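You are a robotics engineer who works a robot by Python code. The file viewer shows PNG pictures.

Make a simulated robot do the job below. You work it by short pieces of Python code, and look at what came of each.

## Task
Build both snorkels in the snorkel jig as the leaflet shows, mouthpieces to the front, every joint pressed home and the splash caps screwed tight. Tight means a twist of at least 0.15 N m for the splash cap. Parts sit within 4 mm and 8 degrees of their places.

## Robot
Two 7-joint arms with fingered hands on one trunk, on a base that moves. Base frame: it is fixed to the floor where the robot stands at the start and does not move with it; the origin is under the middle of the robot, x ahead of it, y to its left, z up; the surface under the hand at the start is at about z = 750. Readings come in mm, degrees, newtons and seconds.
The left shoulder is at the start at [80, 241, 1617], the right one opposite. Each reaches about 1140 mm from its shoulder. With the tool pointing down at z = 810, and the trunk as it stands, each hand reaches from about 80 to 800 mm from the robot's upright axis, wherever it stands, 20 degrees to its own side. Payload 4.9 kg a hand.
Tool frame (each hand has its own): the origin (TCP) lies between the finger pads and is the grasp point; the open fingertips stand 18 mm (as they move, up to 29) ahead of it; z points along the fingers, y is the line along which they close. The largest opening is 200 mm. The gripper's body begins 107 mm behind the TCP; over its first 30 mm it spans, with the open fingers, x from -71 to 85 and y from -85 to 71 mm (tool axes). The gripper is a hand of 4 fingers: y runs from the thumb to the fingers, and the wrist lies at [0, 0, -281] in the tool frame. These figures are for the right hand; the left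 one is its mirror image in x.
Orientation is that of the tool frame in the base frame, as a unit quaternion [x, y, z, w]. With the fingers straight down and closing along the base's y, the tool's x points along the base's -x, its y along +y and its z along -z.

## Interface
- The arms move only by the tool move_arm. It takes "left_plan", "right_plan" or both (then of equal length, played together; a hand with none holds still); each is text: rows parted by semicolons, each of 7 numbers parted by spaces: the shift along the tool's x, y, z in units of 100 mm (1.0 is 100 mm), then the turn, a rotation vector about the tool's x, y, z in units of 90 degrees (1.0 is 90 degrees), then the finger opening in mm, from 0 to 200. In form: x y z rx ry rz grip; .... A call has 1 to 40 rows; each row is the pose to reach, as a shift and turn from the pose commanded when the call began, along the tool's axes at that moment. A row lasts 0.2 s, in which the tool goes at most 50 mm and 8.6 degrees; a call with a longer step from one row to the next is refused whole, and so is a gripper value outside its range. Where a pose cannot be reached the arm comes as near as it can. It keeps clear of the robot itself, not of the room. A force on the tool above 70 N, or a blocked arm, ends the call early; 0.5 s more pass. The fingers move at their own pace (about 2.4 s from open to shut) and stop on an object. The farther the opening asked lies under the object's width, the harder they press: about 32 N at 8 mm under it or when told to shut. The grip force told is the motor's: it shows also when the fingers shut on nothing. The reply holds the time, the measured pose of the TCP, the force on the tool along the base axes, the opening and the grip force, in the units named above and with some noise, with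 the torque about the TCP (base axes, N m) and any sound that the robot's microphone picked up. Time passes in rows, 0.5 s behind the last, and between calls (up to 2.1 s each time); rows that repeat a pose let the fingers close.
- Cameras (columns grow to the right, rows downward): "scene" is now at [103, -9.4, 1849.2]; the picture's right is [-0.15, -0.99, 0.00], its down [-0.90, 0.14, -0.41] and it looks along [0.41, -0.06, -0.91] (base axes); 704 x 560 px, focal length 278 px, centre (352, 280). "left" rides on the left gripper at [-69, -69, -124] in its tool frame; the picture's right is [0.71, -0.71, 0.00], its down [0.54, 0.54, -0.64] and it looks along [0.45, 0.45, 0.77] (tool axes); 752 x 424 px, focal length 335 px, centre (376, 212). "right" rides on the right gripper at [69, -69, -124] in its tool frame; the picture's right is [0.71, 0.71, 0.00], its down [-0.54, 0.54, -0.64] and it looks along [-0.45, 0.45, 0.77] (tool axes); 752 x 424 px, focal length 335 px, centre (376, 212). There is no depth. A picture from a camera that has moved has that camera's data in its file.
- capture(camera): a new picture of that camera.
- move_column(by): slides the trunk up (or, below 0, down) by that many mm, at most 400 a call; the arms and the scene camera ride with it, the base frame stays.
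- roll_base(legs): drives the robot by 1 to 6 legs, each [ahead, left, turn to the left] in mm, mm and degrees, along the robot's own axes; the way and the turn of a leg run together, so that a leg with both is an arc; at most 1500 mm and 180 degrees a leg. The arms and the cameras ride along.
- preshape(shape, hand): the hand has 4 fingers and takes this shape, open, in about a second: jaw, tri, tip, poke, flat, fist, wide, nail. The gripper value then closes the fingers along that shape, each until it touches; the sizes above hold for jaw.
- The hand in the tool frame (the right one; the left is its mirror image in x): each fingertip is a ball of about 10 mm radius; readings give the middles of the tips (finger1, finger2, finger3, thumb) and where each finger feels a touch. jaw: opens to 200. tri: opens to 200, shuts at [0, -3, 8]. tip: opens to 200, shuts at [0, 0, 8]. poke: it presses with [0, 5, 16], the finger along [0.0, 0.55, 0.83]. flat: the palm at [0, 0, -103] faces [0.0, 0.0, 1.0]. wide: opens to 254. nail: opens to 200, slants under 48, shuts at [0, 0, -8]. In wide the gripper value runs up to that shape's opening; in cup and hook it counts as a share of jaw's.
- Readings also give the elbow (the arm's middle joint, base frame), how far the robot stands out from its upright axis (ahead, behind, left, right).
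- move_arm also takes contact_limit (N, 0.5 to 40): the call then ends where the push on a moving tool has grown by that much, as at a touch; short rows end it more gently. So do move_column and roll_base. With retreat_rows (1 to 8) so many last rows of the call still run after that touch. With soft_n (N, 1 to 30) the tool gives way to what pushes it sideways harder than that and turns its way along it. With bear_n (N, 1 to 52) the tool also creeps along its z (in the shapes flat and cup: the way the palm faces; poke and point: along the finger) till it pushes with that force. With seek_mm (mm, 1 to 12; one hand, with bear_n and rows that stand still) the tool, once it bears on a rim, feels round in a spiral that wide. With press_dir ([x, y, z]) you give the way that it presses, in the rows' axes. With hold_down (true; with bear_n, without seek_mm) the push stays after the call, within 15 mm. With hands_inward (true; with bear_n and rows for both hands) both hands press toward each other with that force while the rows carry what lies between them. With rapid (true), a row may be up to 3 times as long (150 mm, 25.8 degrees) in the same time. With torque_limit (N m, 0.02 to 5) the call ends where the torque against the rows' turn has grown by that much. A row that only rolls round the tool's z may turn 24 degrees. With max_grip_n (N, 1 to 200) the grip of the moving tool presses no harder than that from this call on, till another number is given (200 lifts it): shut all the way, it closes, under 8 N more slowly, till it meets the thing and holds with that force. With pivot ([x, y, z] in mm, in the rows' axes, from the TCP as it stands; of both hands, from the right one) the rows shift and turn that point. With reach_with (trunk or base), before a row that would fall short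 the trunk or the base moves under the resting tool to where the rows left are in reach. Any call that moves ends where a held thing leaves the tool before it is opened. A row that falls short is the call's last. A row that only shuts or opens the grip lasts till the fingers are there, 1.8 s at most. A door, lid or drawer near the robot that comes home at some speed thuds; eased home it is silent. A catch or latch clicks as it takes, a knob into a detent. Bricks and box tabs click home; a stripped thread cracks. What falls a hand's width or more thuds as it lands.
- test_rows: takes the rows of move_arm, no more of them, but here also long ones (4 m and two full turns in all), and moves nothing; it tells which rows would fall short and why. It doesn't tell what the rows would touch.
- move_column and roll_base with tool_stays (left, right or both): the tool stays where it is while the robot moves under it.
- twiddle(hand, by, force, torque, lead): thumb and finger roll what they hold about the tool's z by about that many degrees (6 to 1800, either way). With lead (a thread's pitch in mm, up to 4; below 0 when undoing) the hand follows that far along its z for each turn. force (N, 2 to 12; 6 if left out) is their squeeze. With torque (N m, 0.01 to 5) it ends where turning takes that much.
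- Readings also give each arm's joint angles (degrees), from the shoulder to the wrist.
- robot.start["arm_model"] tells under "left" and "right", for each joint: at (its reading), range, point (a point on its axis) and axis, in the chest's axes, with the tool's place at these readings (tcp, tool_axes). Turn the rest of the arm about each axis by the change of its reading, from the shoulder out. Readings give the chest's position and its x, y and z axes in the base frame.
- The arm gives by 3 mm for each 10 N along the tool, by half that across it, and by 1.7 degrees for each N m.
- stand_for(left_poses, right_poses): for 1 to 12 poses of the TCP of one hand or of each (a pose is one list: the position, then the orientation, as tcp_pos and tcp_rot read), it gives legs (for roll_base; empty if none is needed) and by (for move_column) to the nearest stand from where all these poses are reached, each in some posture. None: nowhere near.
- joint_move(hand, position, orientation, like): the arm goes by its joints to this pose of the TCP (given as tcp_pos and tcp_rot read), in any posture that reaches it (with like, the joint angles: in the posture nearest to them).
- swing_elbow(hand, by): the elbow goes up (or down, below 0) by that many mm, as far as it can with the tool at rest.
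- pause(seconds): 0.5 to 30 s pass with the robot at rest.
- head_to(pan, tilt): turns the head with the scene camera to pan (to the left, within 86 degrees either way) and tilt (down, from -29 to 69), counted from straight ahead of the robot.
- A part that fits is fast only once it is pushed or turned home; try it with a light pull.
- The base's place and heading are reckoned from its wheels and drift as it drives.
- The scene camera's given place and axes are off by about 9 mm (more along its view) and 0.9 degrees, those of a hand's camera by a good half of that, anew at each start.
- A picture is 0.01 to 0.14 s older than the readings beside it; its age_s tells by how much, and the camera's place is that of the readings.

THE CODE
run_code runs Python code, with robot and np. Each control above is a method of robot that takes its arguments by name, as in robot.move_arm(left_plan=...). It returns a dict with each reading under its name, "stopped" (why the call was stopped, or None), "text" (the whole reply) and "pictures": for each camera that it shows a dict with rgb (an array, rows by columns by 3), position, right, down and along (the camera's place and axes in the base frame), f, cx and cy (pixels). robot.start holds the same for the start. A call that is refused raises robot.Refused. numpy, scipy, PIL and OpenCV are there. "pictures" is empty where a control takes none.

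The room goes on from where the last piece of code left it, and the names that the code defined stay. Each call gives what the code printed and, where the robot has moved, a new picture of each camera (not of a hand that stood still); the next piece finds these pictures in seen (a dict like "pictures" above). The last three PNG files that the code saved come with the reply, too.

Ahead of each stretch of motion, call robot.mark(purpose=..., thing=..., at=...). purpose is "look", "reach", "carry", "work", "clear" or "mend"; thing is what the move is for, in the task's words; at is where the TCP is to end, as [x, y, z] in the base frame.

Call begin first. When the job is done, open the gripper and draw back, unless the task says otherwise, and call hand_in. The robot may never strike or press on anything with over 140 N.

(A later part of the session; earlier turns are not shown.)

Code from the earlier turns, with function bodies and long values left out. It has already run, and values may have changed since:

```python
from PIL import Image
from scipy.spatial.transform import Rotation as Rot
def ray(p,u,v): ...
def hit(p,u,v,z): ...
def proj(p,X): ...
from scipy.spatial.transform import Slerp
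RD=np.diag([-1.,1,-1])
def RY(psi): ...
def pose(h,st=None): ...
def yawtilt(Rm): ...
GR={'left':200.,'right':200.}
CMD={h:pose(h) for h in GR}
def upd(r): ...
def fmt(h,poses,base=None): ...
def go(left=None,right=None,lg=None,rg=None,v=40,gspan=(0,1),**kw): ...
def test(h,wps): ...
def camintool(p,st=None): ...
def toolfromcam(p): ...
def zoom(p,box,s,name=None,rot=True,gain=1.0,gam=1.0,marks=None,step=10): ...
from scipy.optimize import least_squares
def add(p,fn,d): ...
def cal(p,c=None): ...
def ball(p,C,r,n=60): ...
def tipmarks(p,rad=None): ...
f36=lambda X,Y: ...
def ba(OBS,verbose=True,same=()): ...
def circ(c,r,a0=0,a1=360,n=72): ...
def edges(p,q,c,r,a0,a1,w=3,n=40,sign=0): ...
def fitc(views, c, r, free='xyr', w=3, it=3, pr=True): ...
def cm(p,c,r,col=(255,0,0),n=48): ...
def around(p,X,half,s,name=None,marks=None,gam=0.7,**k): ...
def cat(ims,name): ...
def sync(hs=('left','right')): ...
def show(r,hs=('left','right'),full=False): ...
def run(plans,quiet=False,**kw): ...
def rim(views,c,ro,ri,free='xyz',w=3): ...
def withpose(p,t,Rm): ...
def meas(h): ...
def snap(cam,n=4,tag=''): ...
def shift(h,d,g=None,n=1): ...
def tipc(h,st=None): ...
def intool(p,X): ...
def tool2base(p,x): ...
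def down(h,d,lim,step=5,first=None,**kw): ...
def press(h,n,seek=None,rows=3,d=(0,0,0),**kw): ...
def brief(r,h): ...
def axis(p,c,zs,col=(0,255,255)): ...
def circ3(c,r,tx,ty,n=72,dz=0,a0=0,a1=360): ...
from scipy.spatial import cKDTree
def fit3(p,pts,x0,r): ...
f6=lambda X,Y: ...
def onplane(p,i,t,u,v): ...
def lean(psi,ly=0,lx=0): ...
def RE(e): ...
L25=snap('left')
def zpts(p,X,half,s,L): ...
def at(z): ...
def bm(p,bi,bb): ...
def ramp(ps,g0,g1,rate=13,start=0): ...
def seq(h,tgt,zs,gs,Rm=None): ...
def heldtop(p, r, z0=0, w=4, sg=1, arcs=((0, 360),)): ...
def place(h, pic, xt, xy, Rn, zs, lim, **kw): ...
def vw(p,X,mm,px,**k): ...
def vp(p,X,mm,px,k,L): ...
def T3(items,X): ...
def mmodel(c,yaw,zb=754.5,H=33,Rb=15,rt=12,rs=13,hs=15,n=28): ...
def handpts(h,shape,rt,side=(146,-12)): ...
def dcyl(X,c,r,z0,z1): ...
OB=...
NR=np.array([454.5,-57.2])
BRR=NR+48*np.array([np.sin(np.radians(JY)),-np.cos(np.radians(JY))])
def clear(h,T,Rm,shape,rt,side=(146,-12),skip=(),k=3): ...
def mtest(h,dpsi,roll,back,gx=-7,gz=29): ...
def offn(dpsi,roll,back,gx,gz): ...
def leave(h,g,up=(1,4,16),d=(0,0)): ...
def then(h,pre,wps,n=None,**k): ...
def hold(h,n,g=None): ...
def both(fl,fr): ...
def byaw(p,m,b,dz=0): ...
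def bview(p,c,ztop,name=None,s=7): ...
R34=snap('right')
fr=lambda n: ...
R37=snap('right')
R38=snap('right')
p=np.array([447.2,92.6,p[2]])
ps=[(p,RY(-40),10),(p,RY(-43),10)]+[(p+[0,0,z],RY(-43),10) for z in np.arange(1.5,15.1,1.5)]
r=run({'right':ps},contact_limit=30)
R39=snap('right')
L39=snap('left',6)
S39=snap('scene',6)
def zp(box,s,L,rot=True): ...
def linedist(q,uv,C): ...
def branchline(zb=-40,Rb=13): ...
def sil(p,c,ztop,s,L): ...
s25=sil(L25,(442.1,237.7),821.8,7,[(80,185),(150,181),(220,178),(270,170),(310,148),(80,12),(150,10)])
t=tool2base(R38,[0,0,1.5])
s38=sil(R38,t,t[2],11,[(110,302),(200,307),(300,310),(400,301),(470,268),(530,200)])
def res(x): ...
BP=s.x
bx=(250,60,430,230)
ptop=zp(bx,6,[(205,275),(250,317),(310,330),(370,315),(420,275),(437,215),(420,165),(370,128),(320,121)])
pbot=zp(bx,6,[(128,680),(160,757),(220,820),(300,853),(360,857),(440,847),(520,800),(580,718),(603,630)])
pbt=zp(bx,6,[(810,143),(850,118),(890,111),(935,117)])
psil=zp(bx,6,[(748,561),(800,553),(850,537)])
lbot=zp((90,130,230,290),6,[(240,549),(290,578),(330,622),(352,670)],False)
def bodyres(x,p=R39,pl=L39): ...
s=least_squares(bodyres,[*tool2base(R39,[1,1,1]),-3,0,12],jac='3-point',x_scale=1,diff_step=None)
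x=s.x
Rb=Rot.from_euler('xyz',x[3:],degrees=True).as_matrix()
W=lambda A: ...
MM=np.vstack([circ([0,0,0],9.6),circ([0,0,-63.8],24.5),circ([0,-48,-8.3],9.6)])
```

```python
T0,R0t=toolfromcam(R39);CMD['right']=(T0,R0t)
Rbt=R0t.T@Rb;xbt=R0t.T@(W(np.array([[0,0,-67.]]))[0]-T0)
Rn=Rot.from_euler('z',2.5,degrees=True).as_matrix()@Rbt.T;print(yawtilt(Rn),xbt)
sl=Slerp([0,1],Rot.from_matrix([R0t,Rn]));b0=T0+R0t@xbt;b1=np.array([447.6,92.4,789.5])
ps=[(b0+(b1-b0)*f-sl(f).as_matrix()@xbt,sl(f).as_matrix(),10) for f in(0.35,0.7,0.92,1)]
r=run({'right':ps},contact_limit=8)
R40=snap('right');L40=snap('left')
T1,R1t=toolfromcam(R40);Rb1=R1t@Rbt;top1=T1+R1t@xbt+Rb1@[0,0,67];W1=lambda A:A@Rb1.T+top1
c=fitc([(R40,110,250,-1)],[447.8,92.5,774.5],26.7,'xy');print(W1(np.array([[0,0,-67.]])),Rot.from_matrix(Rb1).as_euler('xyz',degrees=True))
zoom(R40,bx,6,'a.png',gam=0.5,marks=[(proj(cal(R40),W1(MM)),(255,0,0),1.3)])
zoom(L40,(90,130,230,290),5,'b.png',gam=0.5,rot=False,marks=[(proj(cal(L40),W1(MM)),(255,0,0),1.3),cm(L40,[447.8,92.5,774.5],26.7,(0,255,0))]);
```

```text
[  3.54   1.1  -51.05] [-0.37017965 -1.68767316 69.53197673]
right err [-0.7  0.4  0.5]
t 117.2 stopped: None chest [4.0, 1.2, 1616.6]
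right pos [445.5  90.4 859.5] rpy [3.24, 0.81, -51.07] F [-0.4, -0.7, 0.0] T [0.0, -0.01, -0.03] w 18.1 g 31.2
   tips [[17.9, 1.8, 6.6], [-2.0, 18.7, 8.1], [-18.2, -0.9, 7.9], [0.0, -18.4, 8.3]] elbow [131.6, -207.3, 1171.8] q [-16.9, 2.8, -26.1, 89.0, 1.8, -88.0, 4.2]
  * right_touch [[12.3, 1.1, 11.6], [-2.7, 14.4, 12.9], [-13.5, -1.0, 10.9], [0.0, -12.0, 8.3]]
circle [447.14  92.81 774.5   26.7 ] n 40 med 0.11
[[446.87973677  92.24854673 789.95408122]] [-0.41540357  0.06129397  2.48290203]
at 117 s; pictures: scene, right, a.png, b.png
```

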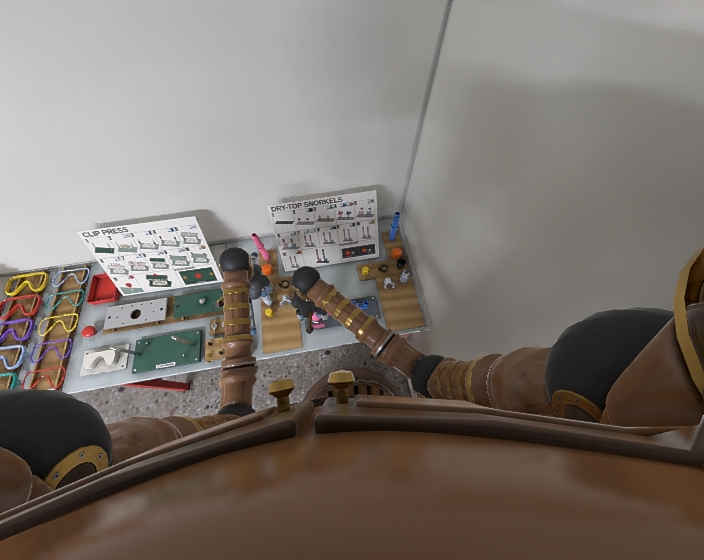

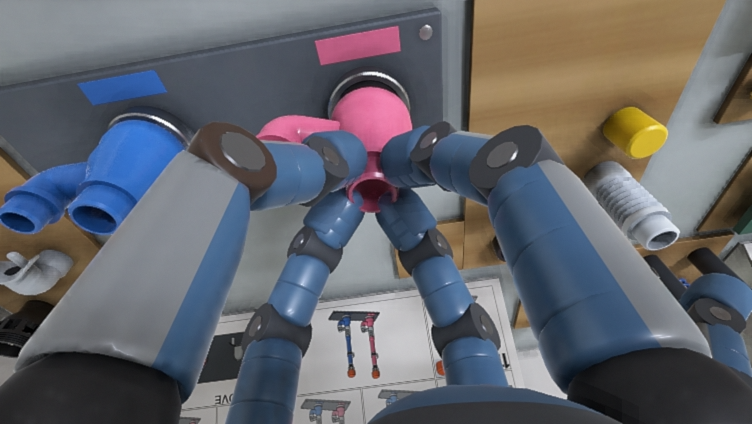

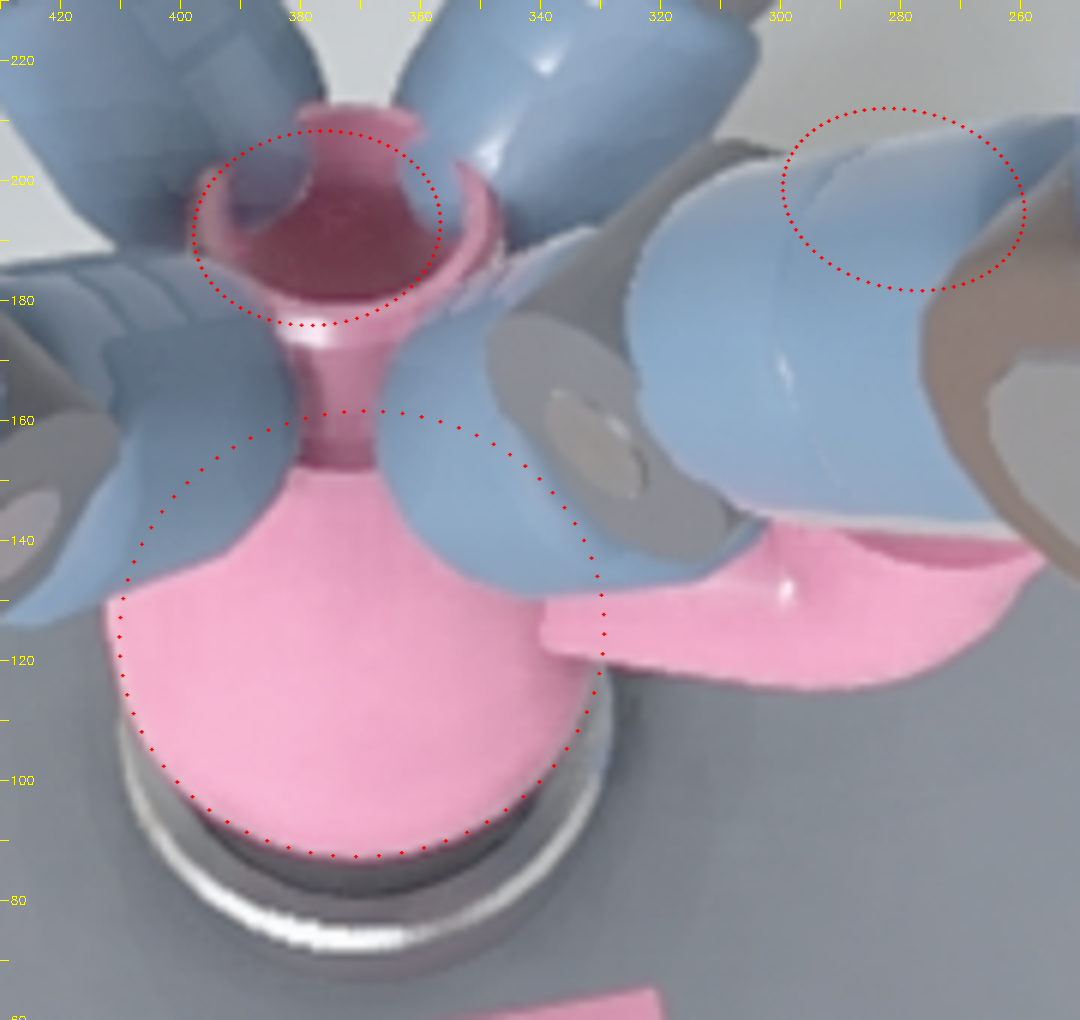

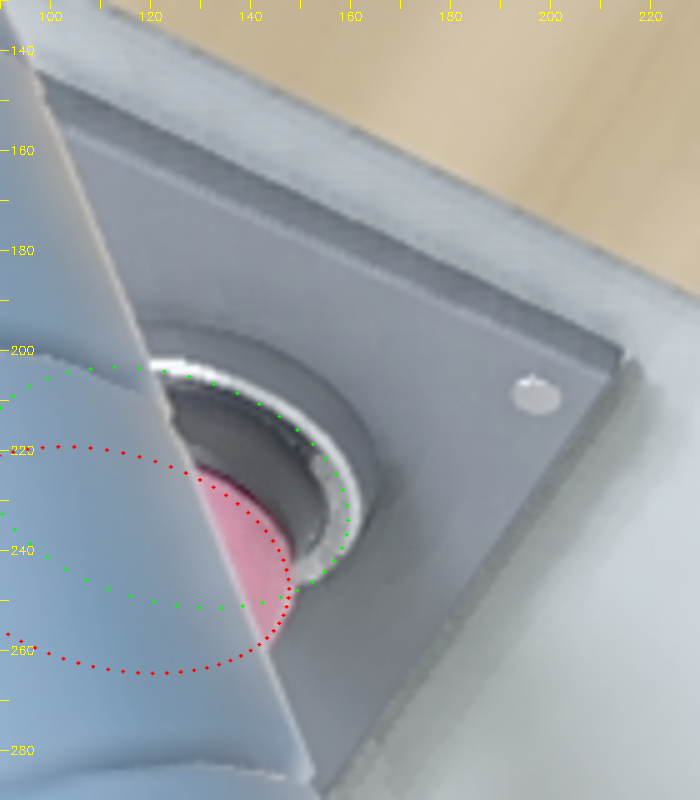

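```python
p,Rm=CMD['right']
r=run({'right':[(p,Rm,10)]*3},max_grip_n=14)
R41=snap('right');L41=snap('left')
zoom(R41,bx,6,'a.png',gam=0.5)
zoom(L41,(90,130,230,290),6,'b.png',gam=0.5,rot=False);
```

```text
right err [-0.7  0.4  0.6]
t 118.3 stopped: None chest [4.0, 1.2, 1616.6]
right pos [445.5  90.4 859.6] rpy [3.24, 0.8, -51.02] F [0.0, 0.4, -1.0] T [-0.03, -0.04, -0.02] w 17.8 g 14.7
   tips [[17.9, -0.1, 7.9], [0.9, 18.7, 7.0], [-18.2, -0.9, 7.9], [-0.5, -18.9, 9.1]] elbow [131.6, -207.3, 1171.8] q [-16.9, 2.8, -26.1, 89.0, 1.8, -88.0, 4.2]
  * left_mean force [-0.17, 0.05, 0.05]
  * right_mean force [0.07, 0.06, -0.4]
  * right_touch [[12.1, -0.1, 9.2], [-0.9, 14.2, 11.1], [-13.6, 0.0, 7.1], [0.6, -13.6, 9.5]]
at 118 s; pictures: scene, a.png, b.png
```

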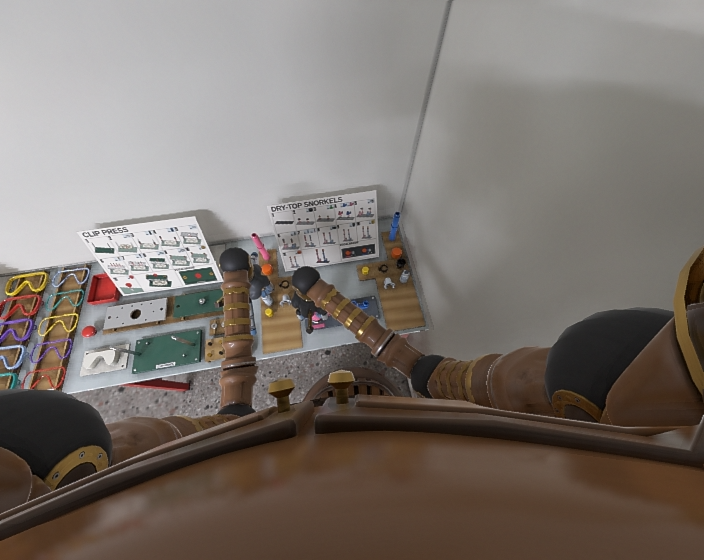

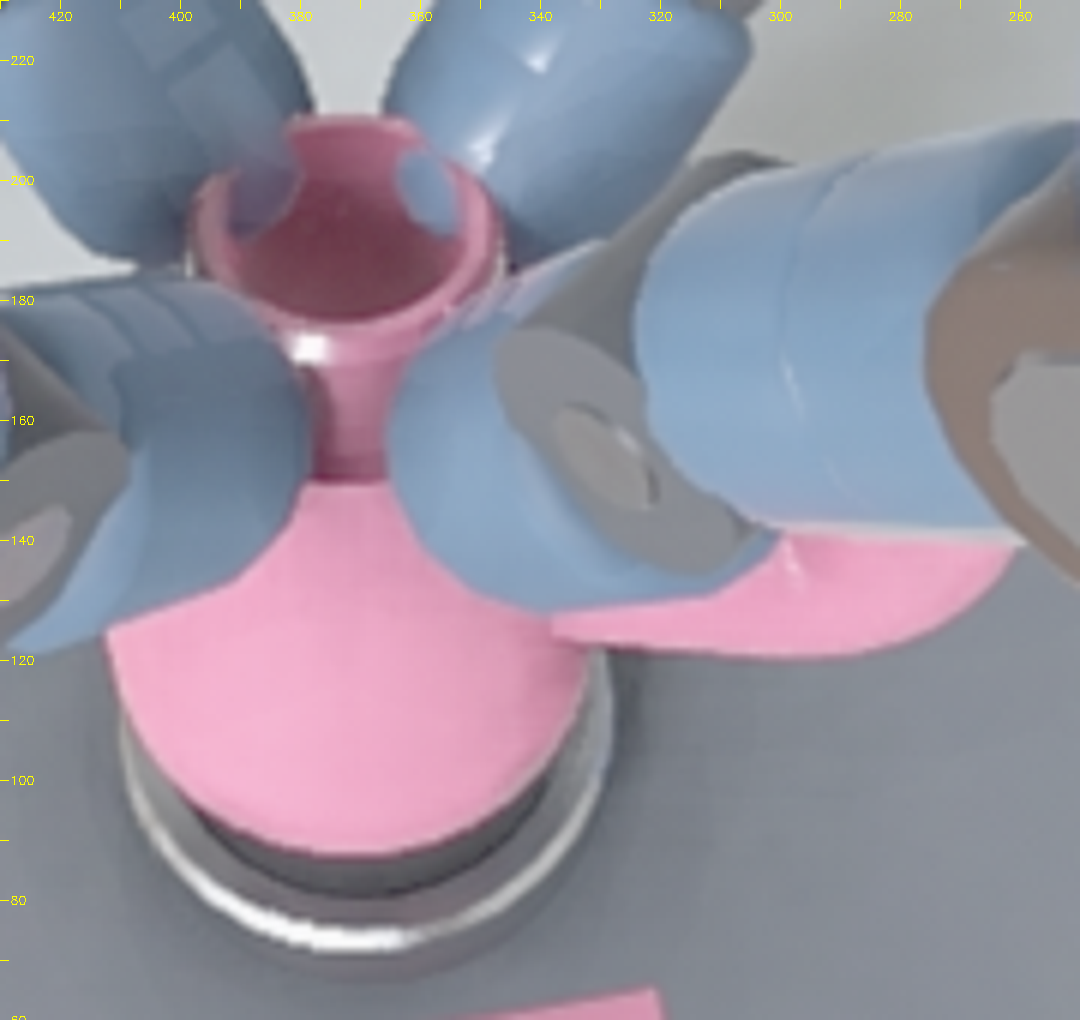

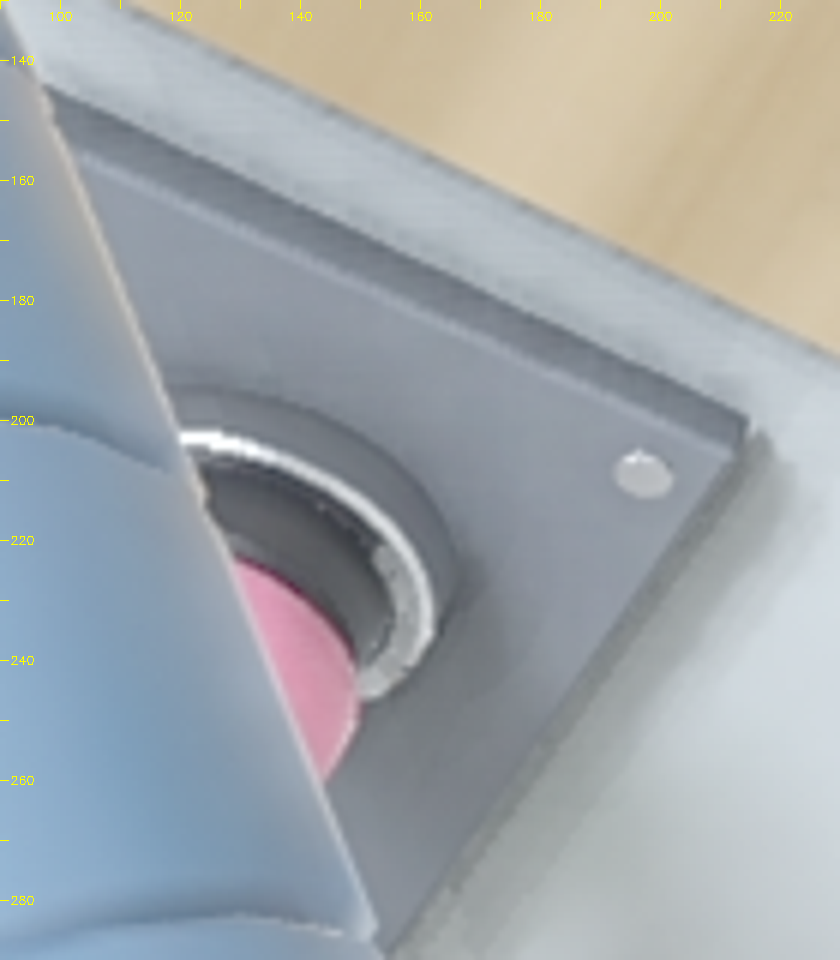

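```python
ptop=zp(bx,6,[(228,240),(245,285),(290,314),(345,321),(400,306),(448,265),(462,225),(380,126),(320,124)])
pbot=zp(bx,6,[(108,635),(125,715),(180,797),(260,845),(350,857),(440,840),(520,790),(572,710),(587,660)])
psil=zp(bx,6,[(560,639),(650,649),(760,656),(830,657),(900,645),(970,607),(1010,555)])
lbot=zp((90,130,230,290),6,[(240,561),(290,588),(330,628),(356,680),(358,715)],False)
def bodyres(x,p,pl):
    Rm=Rot.from_euler('xyz',x[3:],degrees=True).as_matrix();q=cal(p)
    W=lambda A:A@Rm.T+x[:3]
    def cd(q,uv,c,r): return cKDTree(proj(q,W(circ(c,r,n=3000)))).query(uv)[0]
    g=intool(p,W(np.array([[0,0,-7.5]]))[0])
    return np.r_[cd(q,ptop,[0,0,0],9.6)/0.5,cd(q,pbot,[0,0,-63.8],24.5)/0.3,(linedist(q,psil,W(branchline(BP[0],BP[1])))-BP[2])/0.3,cd(cal(pl),lbot,[0,0,-63.8],24.5)/2,(g[:2]-[0,0])/0.7]
s=least_squares(bodyres,[*tool2base(R41,[0,0,1]),2,2,-8],jac='3-point',args=(R41,L41));x=s.x;print(np.round(x,2),np.round(s.fun,1))
Rb=Rot.from_euler('xyz',x[3:],degrees=True).as_matrix();W=lambda A:A@Rb.T+x[:3]
print('bottom',W(np.array([[0,0,-67.]])),intool(R41,x))
c=fitc([(R41,110,250,-1)],[447.8,92.5,774.5],26.7,'xy')
e=np.array([hit(cal(R41),*uv,x[2]-41) for uv in psil[:3]]);print('edge slope',np.degrees(np.arctan2(e[2,0]-e[0,0],e[0,1]-e[2,1])))
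a,b_=byaw(R40,NR,BRR,21)
zoom(R41,bx,6,'a.png',gam=0.5,marks=[(proj(cal(R41),W(MM)),(255,0,0),1.3)]);
```

```text
[ 4.4742e+02  9.0810e+01  8.5680e+02  2.4300e+00  7.7000e-01 -1.0600e+01] [ 2.6  0.5  1.3  0.9  0.1  1.   0.9  1.7  1.4  1.6  1.8  0.9  1.9  0.4
  0.3  0.2  1.9  0.9 -1.2 -0.  -0.2 -0.4  0.2  0.6  0.8  1.   1.1  0.8
  0.6  0.5 -1.   1.9]
bottom [[447.05342966  93.76616798 789.87047933]] [-0.91  1.57  2.85]
circle [447.12  92.81 774.5   26.7 ] n 40 med 0.13
edge slope -12.913732991232951
[454.2 -55.7] [ 455.9 -105. ] yaw 2.0 d 49.3
at 118 s; pictures: a.png
```

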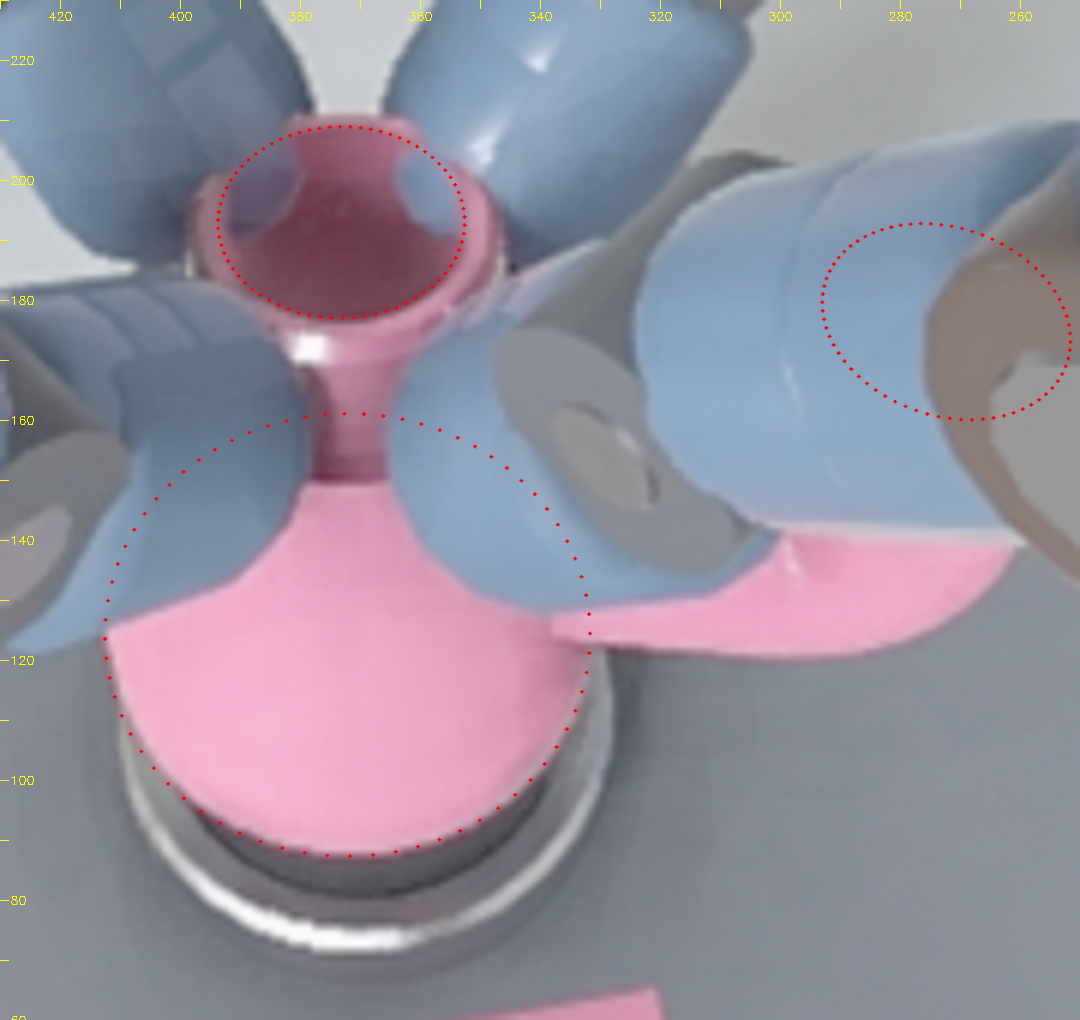

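```python
T0,R0t=toolfromcam(R41);CMD['right']=(T0,R0t)
Rb=Rot.from_euler('xyz',[2.4,0.6,-11.8],degrees=True).as_matrix()
Rbt=R0t.T@Rb;xbt=R0t.T@(W(np.array([[0,0,-67.]]))[0]-T0)
Rn=Rot.from_euler('z',2.5,degrees=True).as_matrix()@Rbt.T;print(yawtilt(Rn),xbt)
sl=Slerp([0,1],Rot.from_matrix([R0t,Rn]));b0=T0+R0t@xbt;b1=np.array([447.2,92.8,789.5])
ps=[(b0+(b1-b0)*f-sl(f).as_matrix()@xbt,sl(f).as_matrix(),10) for f in(0.25,0.55,0.85,1)]
ps+=[(b1-[0,0,z]-Rn@xbt,Rn,10) for z in(2,4,6,7.5)]
r=run({'right':ps},contact_limit=4);brief(r,'right')
R42=snap('right')
t=tool2base(R42,[0,0,2]);t0=tool2base(R34,[0,0,-0.3])
c=fitc([(R42,110,250,-1)],[447.8,92.5,774.5],26.7,'xy')
cat([bview(R34,t0,t0[2],s=11),bview(R42,c,t[2],s=11)],'b.png')
zoom(R42,bx,5,'a.png',gam=0.5);
```

```text
[  1.76  -1.18 -36.7 ] [ 0.47178647 -0.48439671 69.80423292]
right err [ 1.  -1.5 -0.5]
t 120.3 stopped: None chest [4.0, 1.3, 1616.6]
right pos [446.4  90.6 851.3] rpy [1.91, -1.26, -37.13] F [1.0, -0.4, -0.8] T [0.0, 0.0, 0.02] w 17.9 g 14.0
   tips [[18.8, -1.9, 6.8], [0.9, 18.7, 7.0], [-18.2, -0.9, 7.9], [-0.5, -18.9, 9.1]] elbow [140.5, -203.1, 1174.4] q [-17.4, 3.9, -27.3, 86.8, 0.7, -88.0, -8.3]
  * right_touch [[12.9, -0.1, 9.4], [-0.6, 14.1, 12.8], [-12.5, -0.5, 7.7], [1.3, -12.7, 9.4]]
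[]
circle [447.87  91.9  774.5   26.7 ] n 40 med 0.1
at 120 s; pictures: scene, right, b.png, a.png
```

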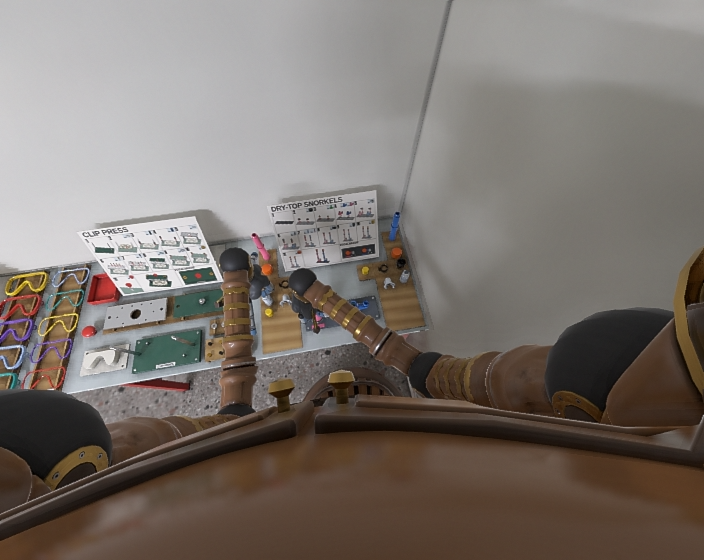

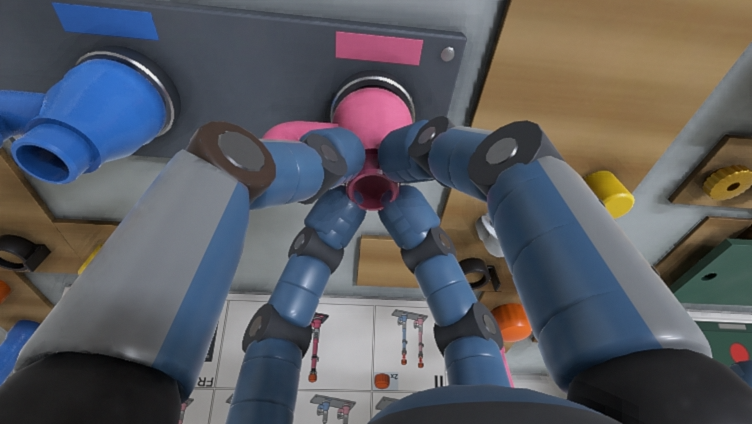

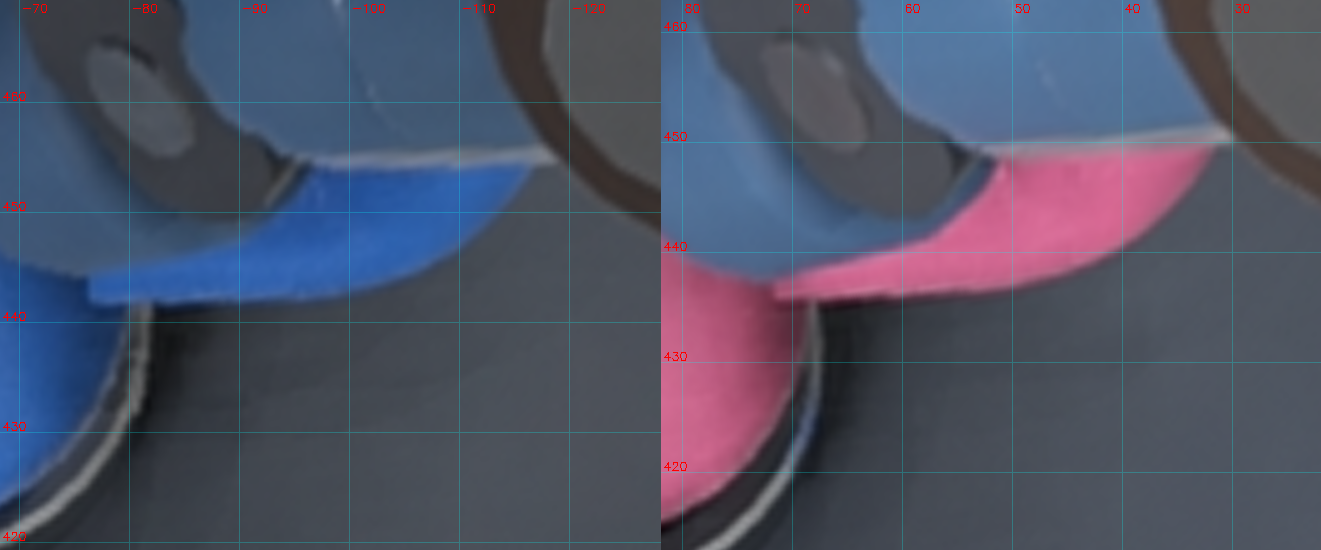

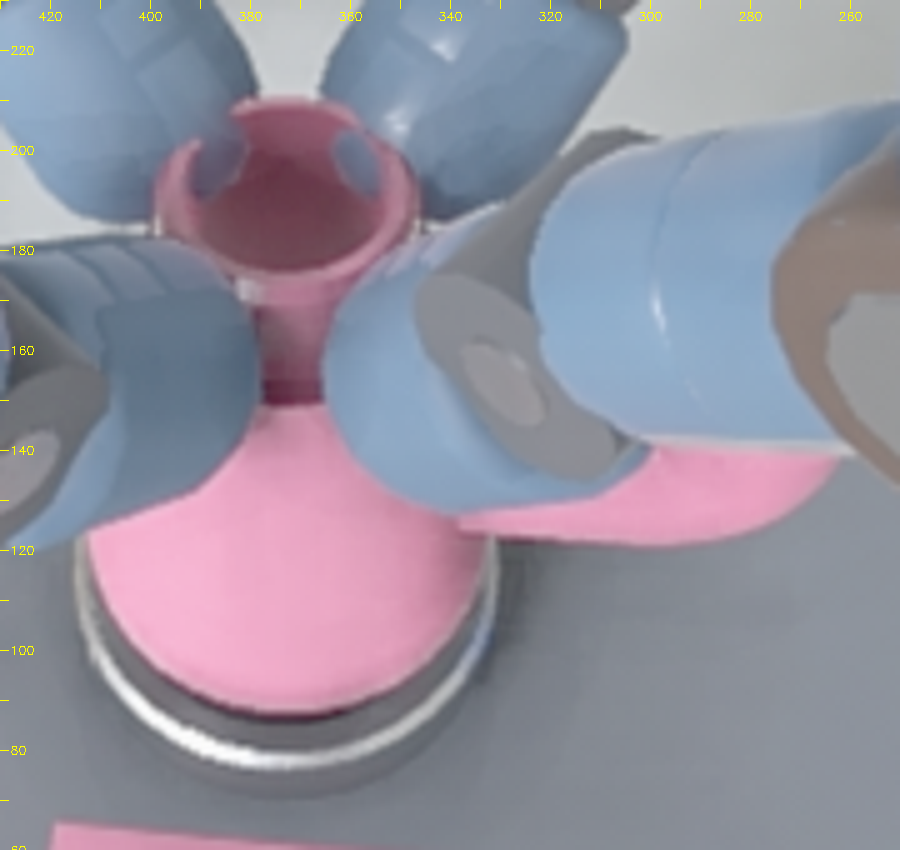

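```python
p,Rm=CMD['right'];Rm=Rot.from_euler('z',-0.4,degrees=True).as_matrix()@Rm
r=run({'right':[(p-[0,0,z],Rm,10) for z in(2,4,6,8,10,12,14)]},contact_limit=12);brief(r,'right')
R43=snap('right')
t=tool2base(R43,[0,0,1.5])
c=fitc([(R43,110,250,-1)],[447.8,92.5,774.5],26.7,'xy')
cat([bview(R34,t0,t0[2],s=11),bview(R43,c,843.6,s=11)],'b.png')
```

```text
t 122.5 stopped: stopped in row 7 (right hand): the force on the tool changed by as much as was asked; the commanded pose now lies on the row's line, as far along as the tool got chest [4.1, 1.3, 1616.4]
right pos [447.8  91.4 843.7] rpy [1.82, -1.22, -37.17] F [0.3, 0.8, 0.3] T [0.0, 0.09, 0.01] w 18.0 g 13.9
   tips [[18.8, -1.9, 6.8], [0.9, 18.7, 7.0], [-18.2, -0.9, 7.9], [-0.5, -18.9, 9.1]] elbow [140.0, -200.8, 1175.8] q [-17.5, 4.2, -27.3, 85.5, 0.9, -87.1, -8.1]
  * right_touch [[12.4, -0.6, 9.6], [-0.4, 13.8, 10.8], [-13.2, -0.9, 8.5], [1.9, -12.1, 9.1]]
  * heard snap
  * stopped in row 7 (right hand) the force on the tool changed by as much as was asked; the commanded pose now lies on the row's line, as far along as the tool got
['heard: snap', "stopped in row 7 (right hand): the force on the tool changed by as much as was asked; the commanded pose now lies on the row's line, as far along as the tool got"]
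circle [448.37  91.8  774.5   26.7 ] n 39 med 0.12
at 122 s; pictures: scene, right, b.png
```

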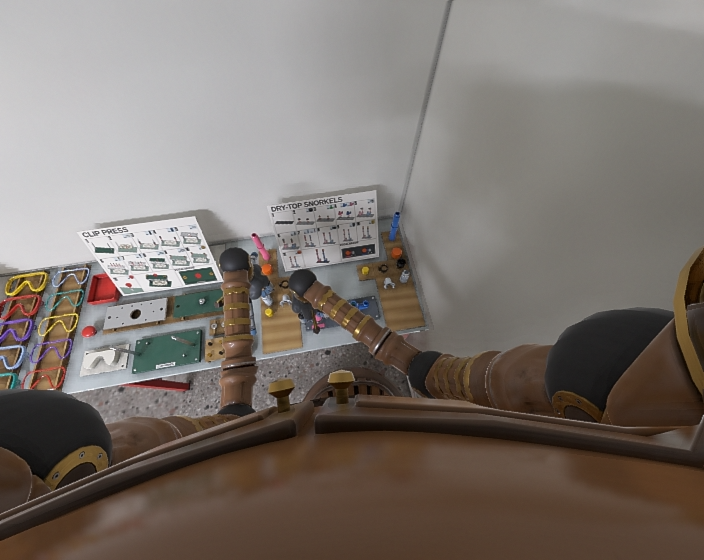

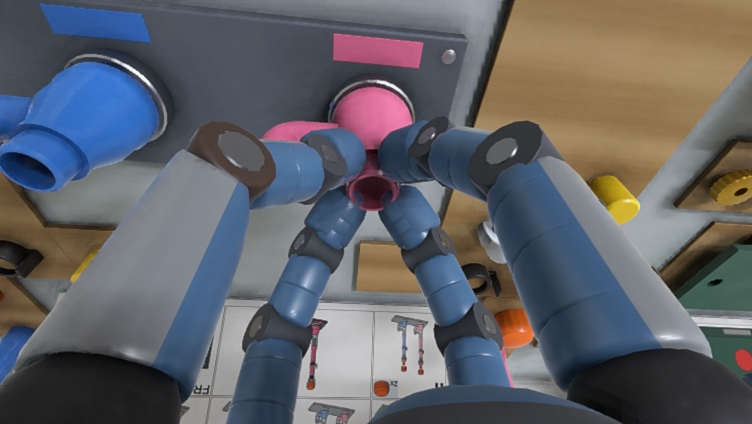

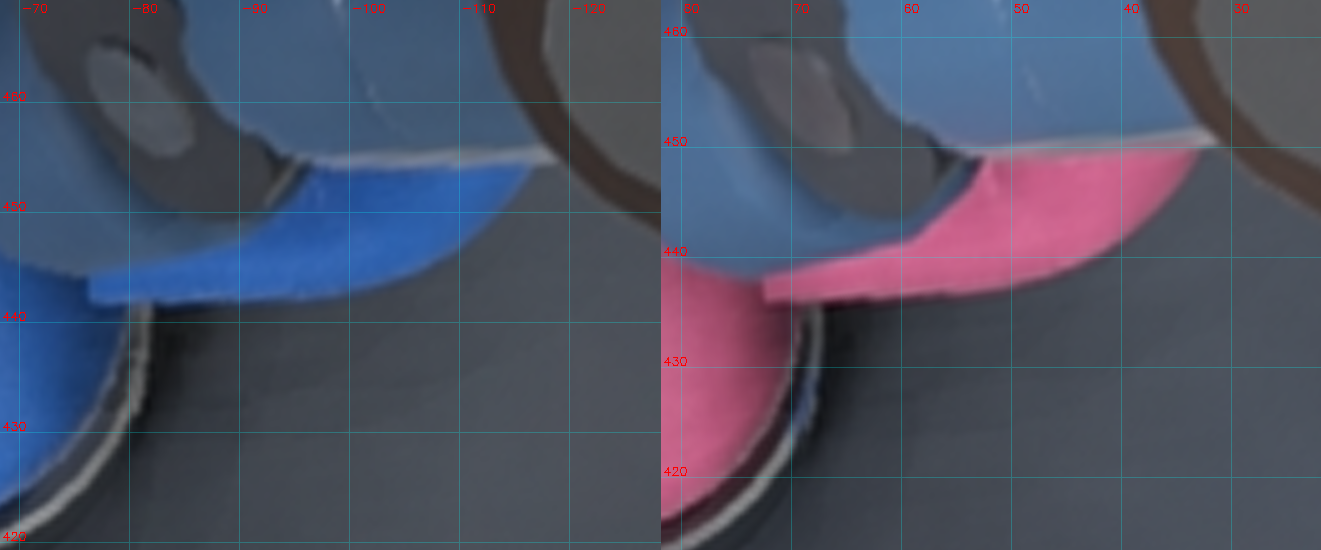

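```python
def Rz(a): return Rot.from_euler('z',a,degrees=True).as_matrix()
def eul(Rm): return tuple(Rot.from_matrix(Rm@RD.T).as_euler('xyz',degrees=True))
GL=np.array([-7,0,29.5]);GRr=np.array([-8,0,29.8])
RmL=Rz(1.5)@RE(lean(-188,-19,-6));RmR=Rz(2.9)@RE(lean(-20,-6,-8))
TmL=np.array([541.6,212.5,756])+Rz(1.5)@GL-RmL@[0,0,8];TmR=np.array([561.3,-216.5,756])+Rz(2.9)@GRr-RmR@[0,0,8]
print(TmL,TmR,clear('left',TmL,RmL,'tip',27),clear('right',TmR,RmR,'tip',27))
sync()
robot.mark(purpose='reach',thing='mouthpieces',at=(TmL+[0,0,32]).round(1).tolist())
pre=leave('right',44,(0,2,16))
fr=lambda n:then('right',pre,[((455,70,888),-36),((500,-90,900),lean(-25,-2,-3)),((540,-195,890),lean(-18,-3,-5))],n,v=40)
n=fr('?')+1
pl=then('left',hold('left',5,36),[((528,240,880),lean(-185,-14,-6)),(TmL+[0,-2,55],eul(RmL)),(TmL+[0,0,32],eul(RmL))],n+2,v=30)
pr=fr(n);pr+=[pr[-1]]*2
print(n,min(np.linalg.norm(a[0]-b[0]) for a,b in zip(pl,pr)),[clear('left',p,Rm,'tip',28,k=1) for p,Rm,g in pl[4:]])
r=run({'left':pl,'right':pr})
r=upd(robot.preshape(shape='tip',hand='right'));GR['right']=200.;print(r['stands out'])
L44=snap('left');R44=snap('right')
```

```text
[533.88017988 209.69241134 793.02271141] [ 552.24668483 -217.79592115  793.67874621] [(6.7, 'flexL'), (9.2, 'board'), (13.1, 'leaflet')] [(7.5, 'flexR'), (13.8, 'board'), (20.6, 'capR')]
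14 225.4664667801145 [[(43.7, 'flexL')], [(43.6, 'flexL')], [(44.2, 'flexL')], [(44.4, 'flexL')], [(39.7, 'flexL')], [(34.7, 'flexL')], [(31.4, 'flexL')], [(30.4, 'flexL')], [(30.0, 'flexL')], [(24.9, 'flexL')], [(19.6, 'flexL')], [(16.3, 'flexL')]]
left err [ 0.1  0.3 -1.1]
right err [-2.4 -0.9 -1.3]
t 127.2 stopped: None chest [4.8, 0.8, 1617.4]
left pos [534. 210. 824.] rpy [-19.72, 3.19, 173.78] F [0.7, 0.1, -0.1] T [-0.03, 0.0, 0.04] w 35.4 g 0.2
   tips [[-145.7, 0.0, -13.2], [-0.4, 27.1, 8.2], [146.6, -0.1, -13.2], [0.1, -28.8, 8.4]] elbow [117.6, 228.3, 1165.8] q [-17.7, -0.5, 1.5, 85.3, -20.1, -85.3, -77.6]
right pos [ 537.6 -195.9  888.7] rpy [4.75, -3.66, -18.18] F [-0.3, -0.5, -0.1] T [0.0, -0.02, 0.0] w 43.2 g 0.1
   tips [[32.2, 0.3, 8.5], [0.0, 31.5, 8.4], [-32.2, 0.2, 8.3], [-0.3, -32.4, 9.4]] elbow [95.4, -238.7, 1168.8] q [1.6, -3.3, -5.1, 99.2, 2.7, -90.6, -68.4]
[693.0, 300.0, 339.0, 322.0]
at 128 s; pictures: scene, right, left
```

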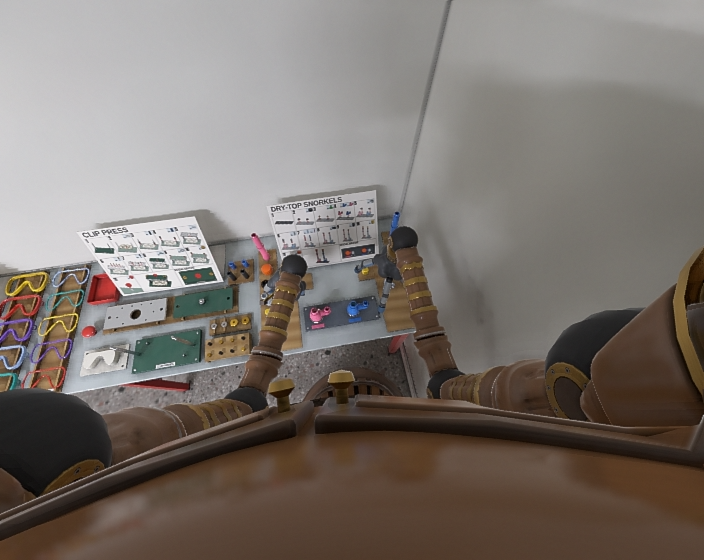

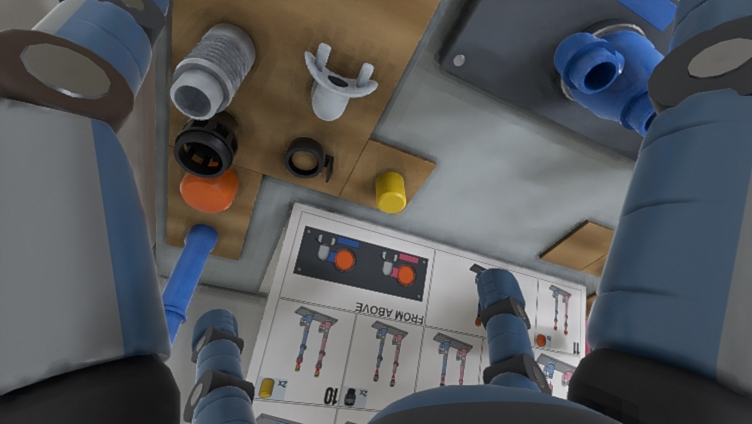

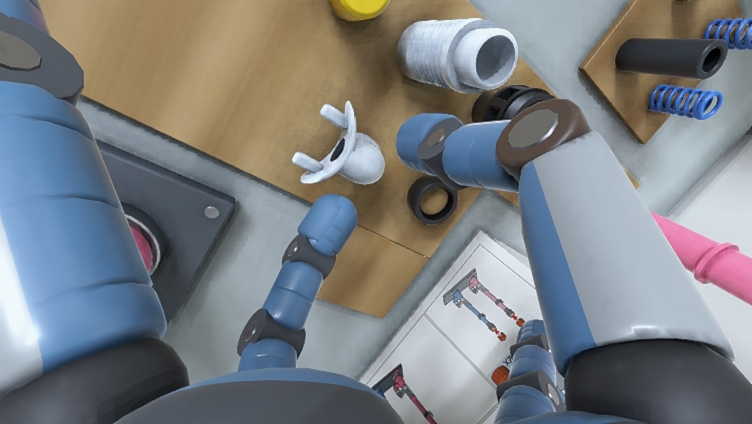

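```python
KP=np.array([[-20.6,0,30.3],[-38.5,14.6,30.3],[-38.5,-14.6,30.3],[-30.3,24.8,30.3],[-30.3,-24.8,30.3]])
def mm(p,c,Rb):
    M=mmodel([0,0],0,zb=0,H=30.3,Rb=12,rt=12.2,rs=13.1,hs=15);q=cal(p)
    return [(proj(q,M@Rb.T+c),(255,0,0),1),(proj(q,KP@Rb.T+c),(0,255,0),2.5)]
cat([vw(L44,[535,212,775],40,680,marks=mm(L44,np.array([542.8,212.5,754.5]),Rz(1.5))),vw(R44,[555,-217,775],40,680,marks=mm(R44,np.array([562.5,-216.5,754.5]),Rz(2.9)))],'a.png')
zoom(R44,(255,200,600,424),4,'b.png');
```

```text
at 128 s; pictures: a.png, b.png
```

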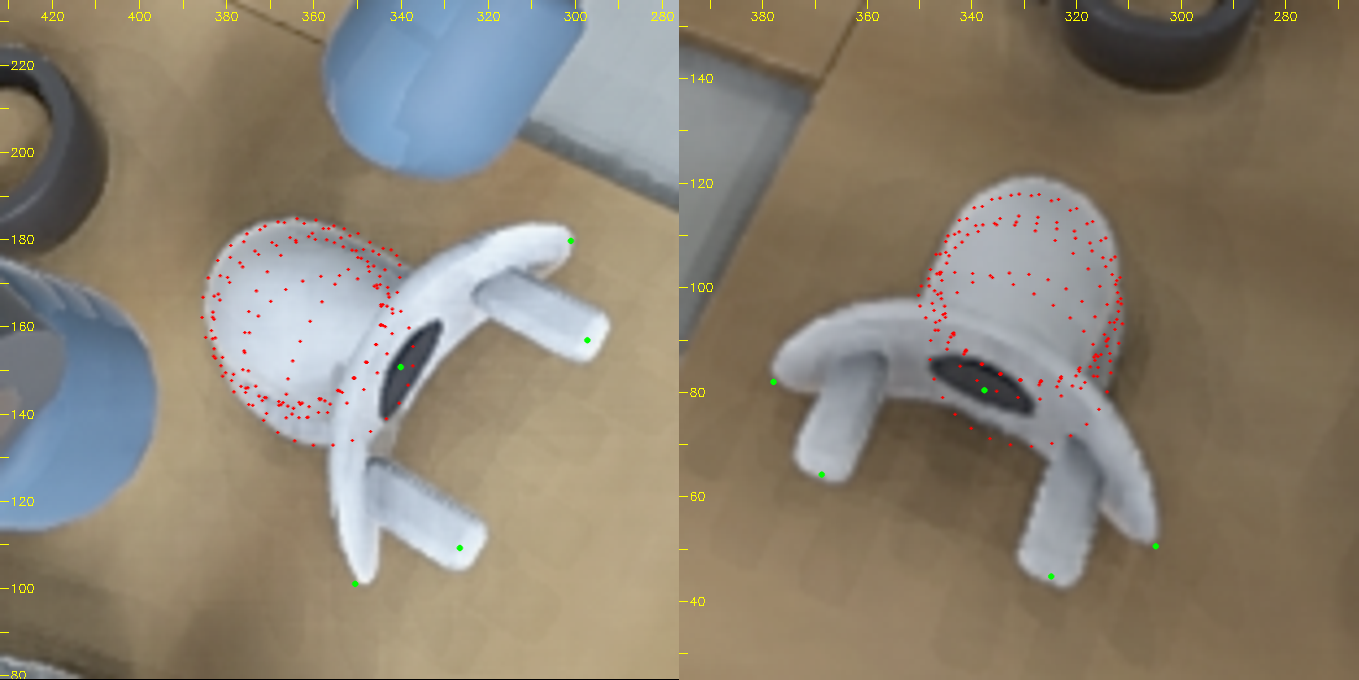

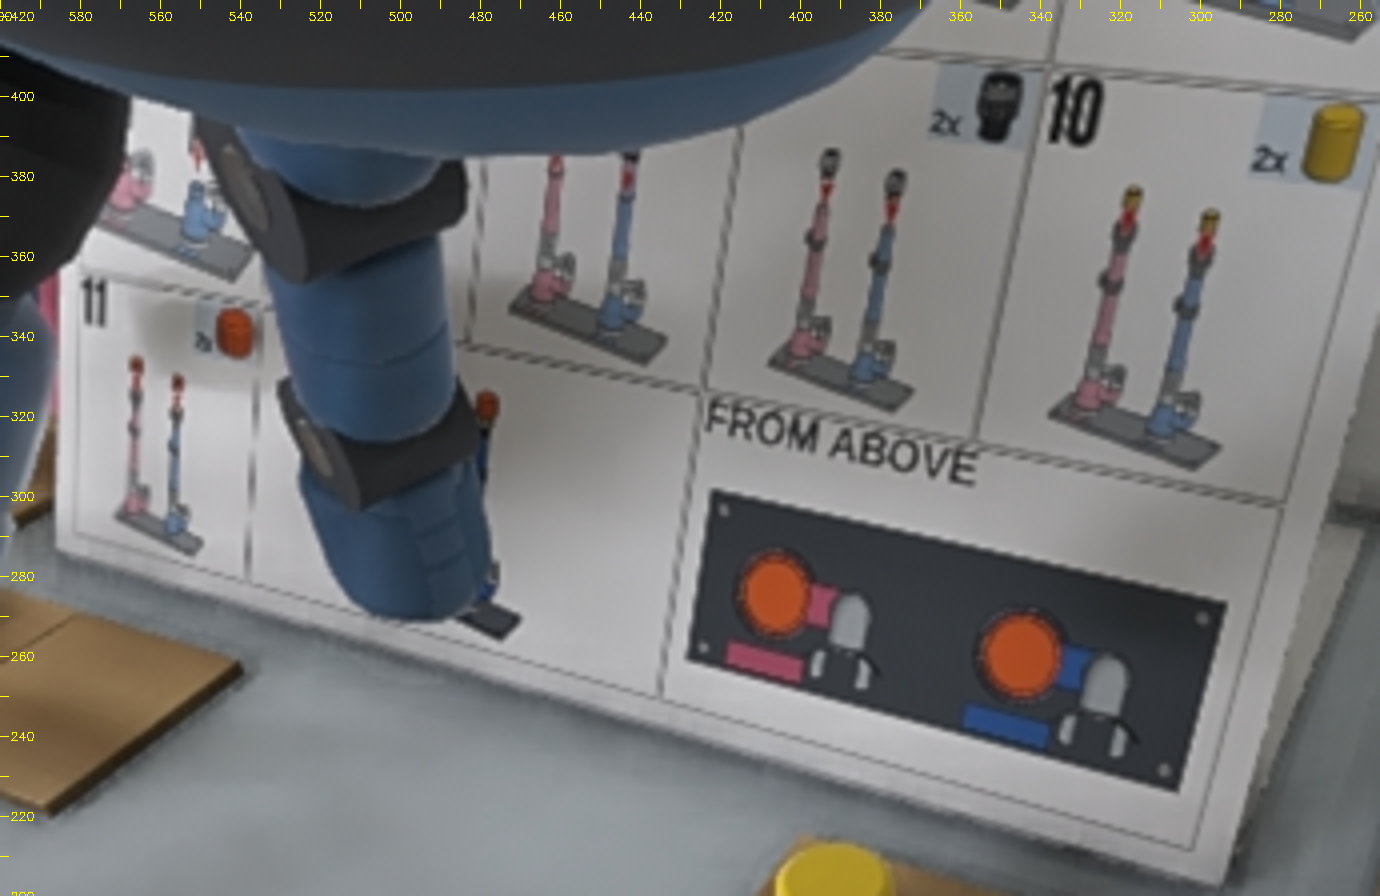

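```python
print(CMD, GR)
print(TmL,TmR,eul(RmL),eul(RmR))
print(OB.keys())
```

```text
{'left': (array([533.88017988, 209.69241134, 825.02271141]), array([[ 0.99268504, -0.08016495,  0.09027736],
       [-0.10564149, -0.93873701,  0.32804375],
       [ 0.05844908, -0.33518116, -0.94033893]])), 'right': (array([ 540., -195.,  890.]), array([[-0.948847  ,  0.30350296,  0.0870363 ],
       [ 0.3085935 ,  0.94975313,  0.05233596],
       [-0.06677888,  0.07651765, -0.99482945]]))} {'left': 36, 'right': 200.0}
[533.88017988 209.69241134 793.02271141] [ 552.24668483 -217.79592115  793.67874621] (np.float64(-19.618465884697557), np.float64(3.350795595494168), np.float64(173.92544922935568)) (np.float64(8.368096790688801), np.float64(-5.473020043191587), np.float64(-17.080741805748332))
dict_keys(['flexL', 'flexR', 'cageL', 'cageR', 'keepL', 'keepR', 'floatL', 'floatR', 'capL', 'capR', 'tubeL', 'tubeR', 'bodyL', 'bodyR'])
at 128 s; pictures: none, as the robot has not moved
```

```python
S=snap('scene');L45=snap('left');R45=snap('right')
zoom(S,(200,130,520,330),3.5,'s.png',rot=False,step=0)
Image.fromarray(L45['rgb'][::-1,::-1]).save('l.png');Image.fromarray(R45['rgb'][::-1,::-1]).save('r.png')
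for h in('left','right'):
    p,Rm=meas(h);print(h,p.round(1),yawtilt(Rm))
print(clear('left',TmL,RmL,'tip',28),clear('right',TmR,RmR,'tip',27))
```

```text
left [533.9 210.  824.1] [-19.69   3.23 173.77]
right [ 537.6 -195.9  888.8] [  4.74  -3.67 -18.19]
[(5.8, 'flexL'), (8.8, 'board'), (13.1, 'leaflet')] [(7.5, 'flexR'), (13.8, 'board'), (20.6, 'capR')]
at 128 s; pictures: s.png, l.png, r.png
```

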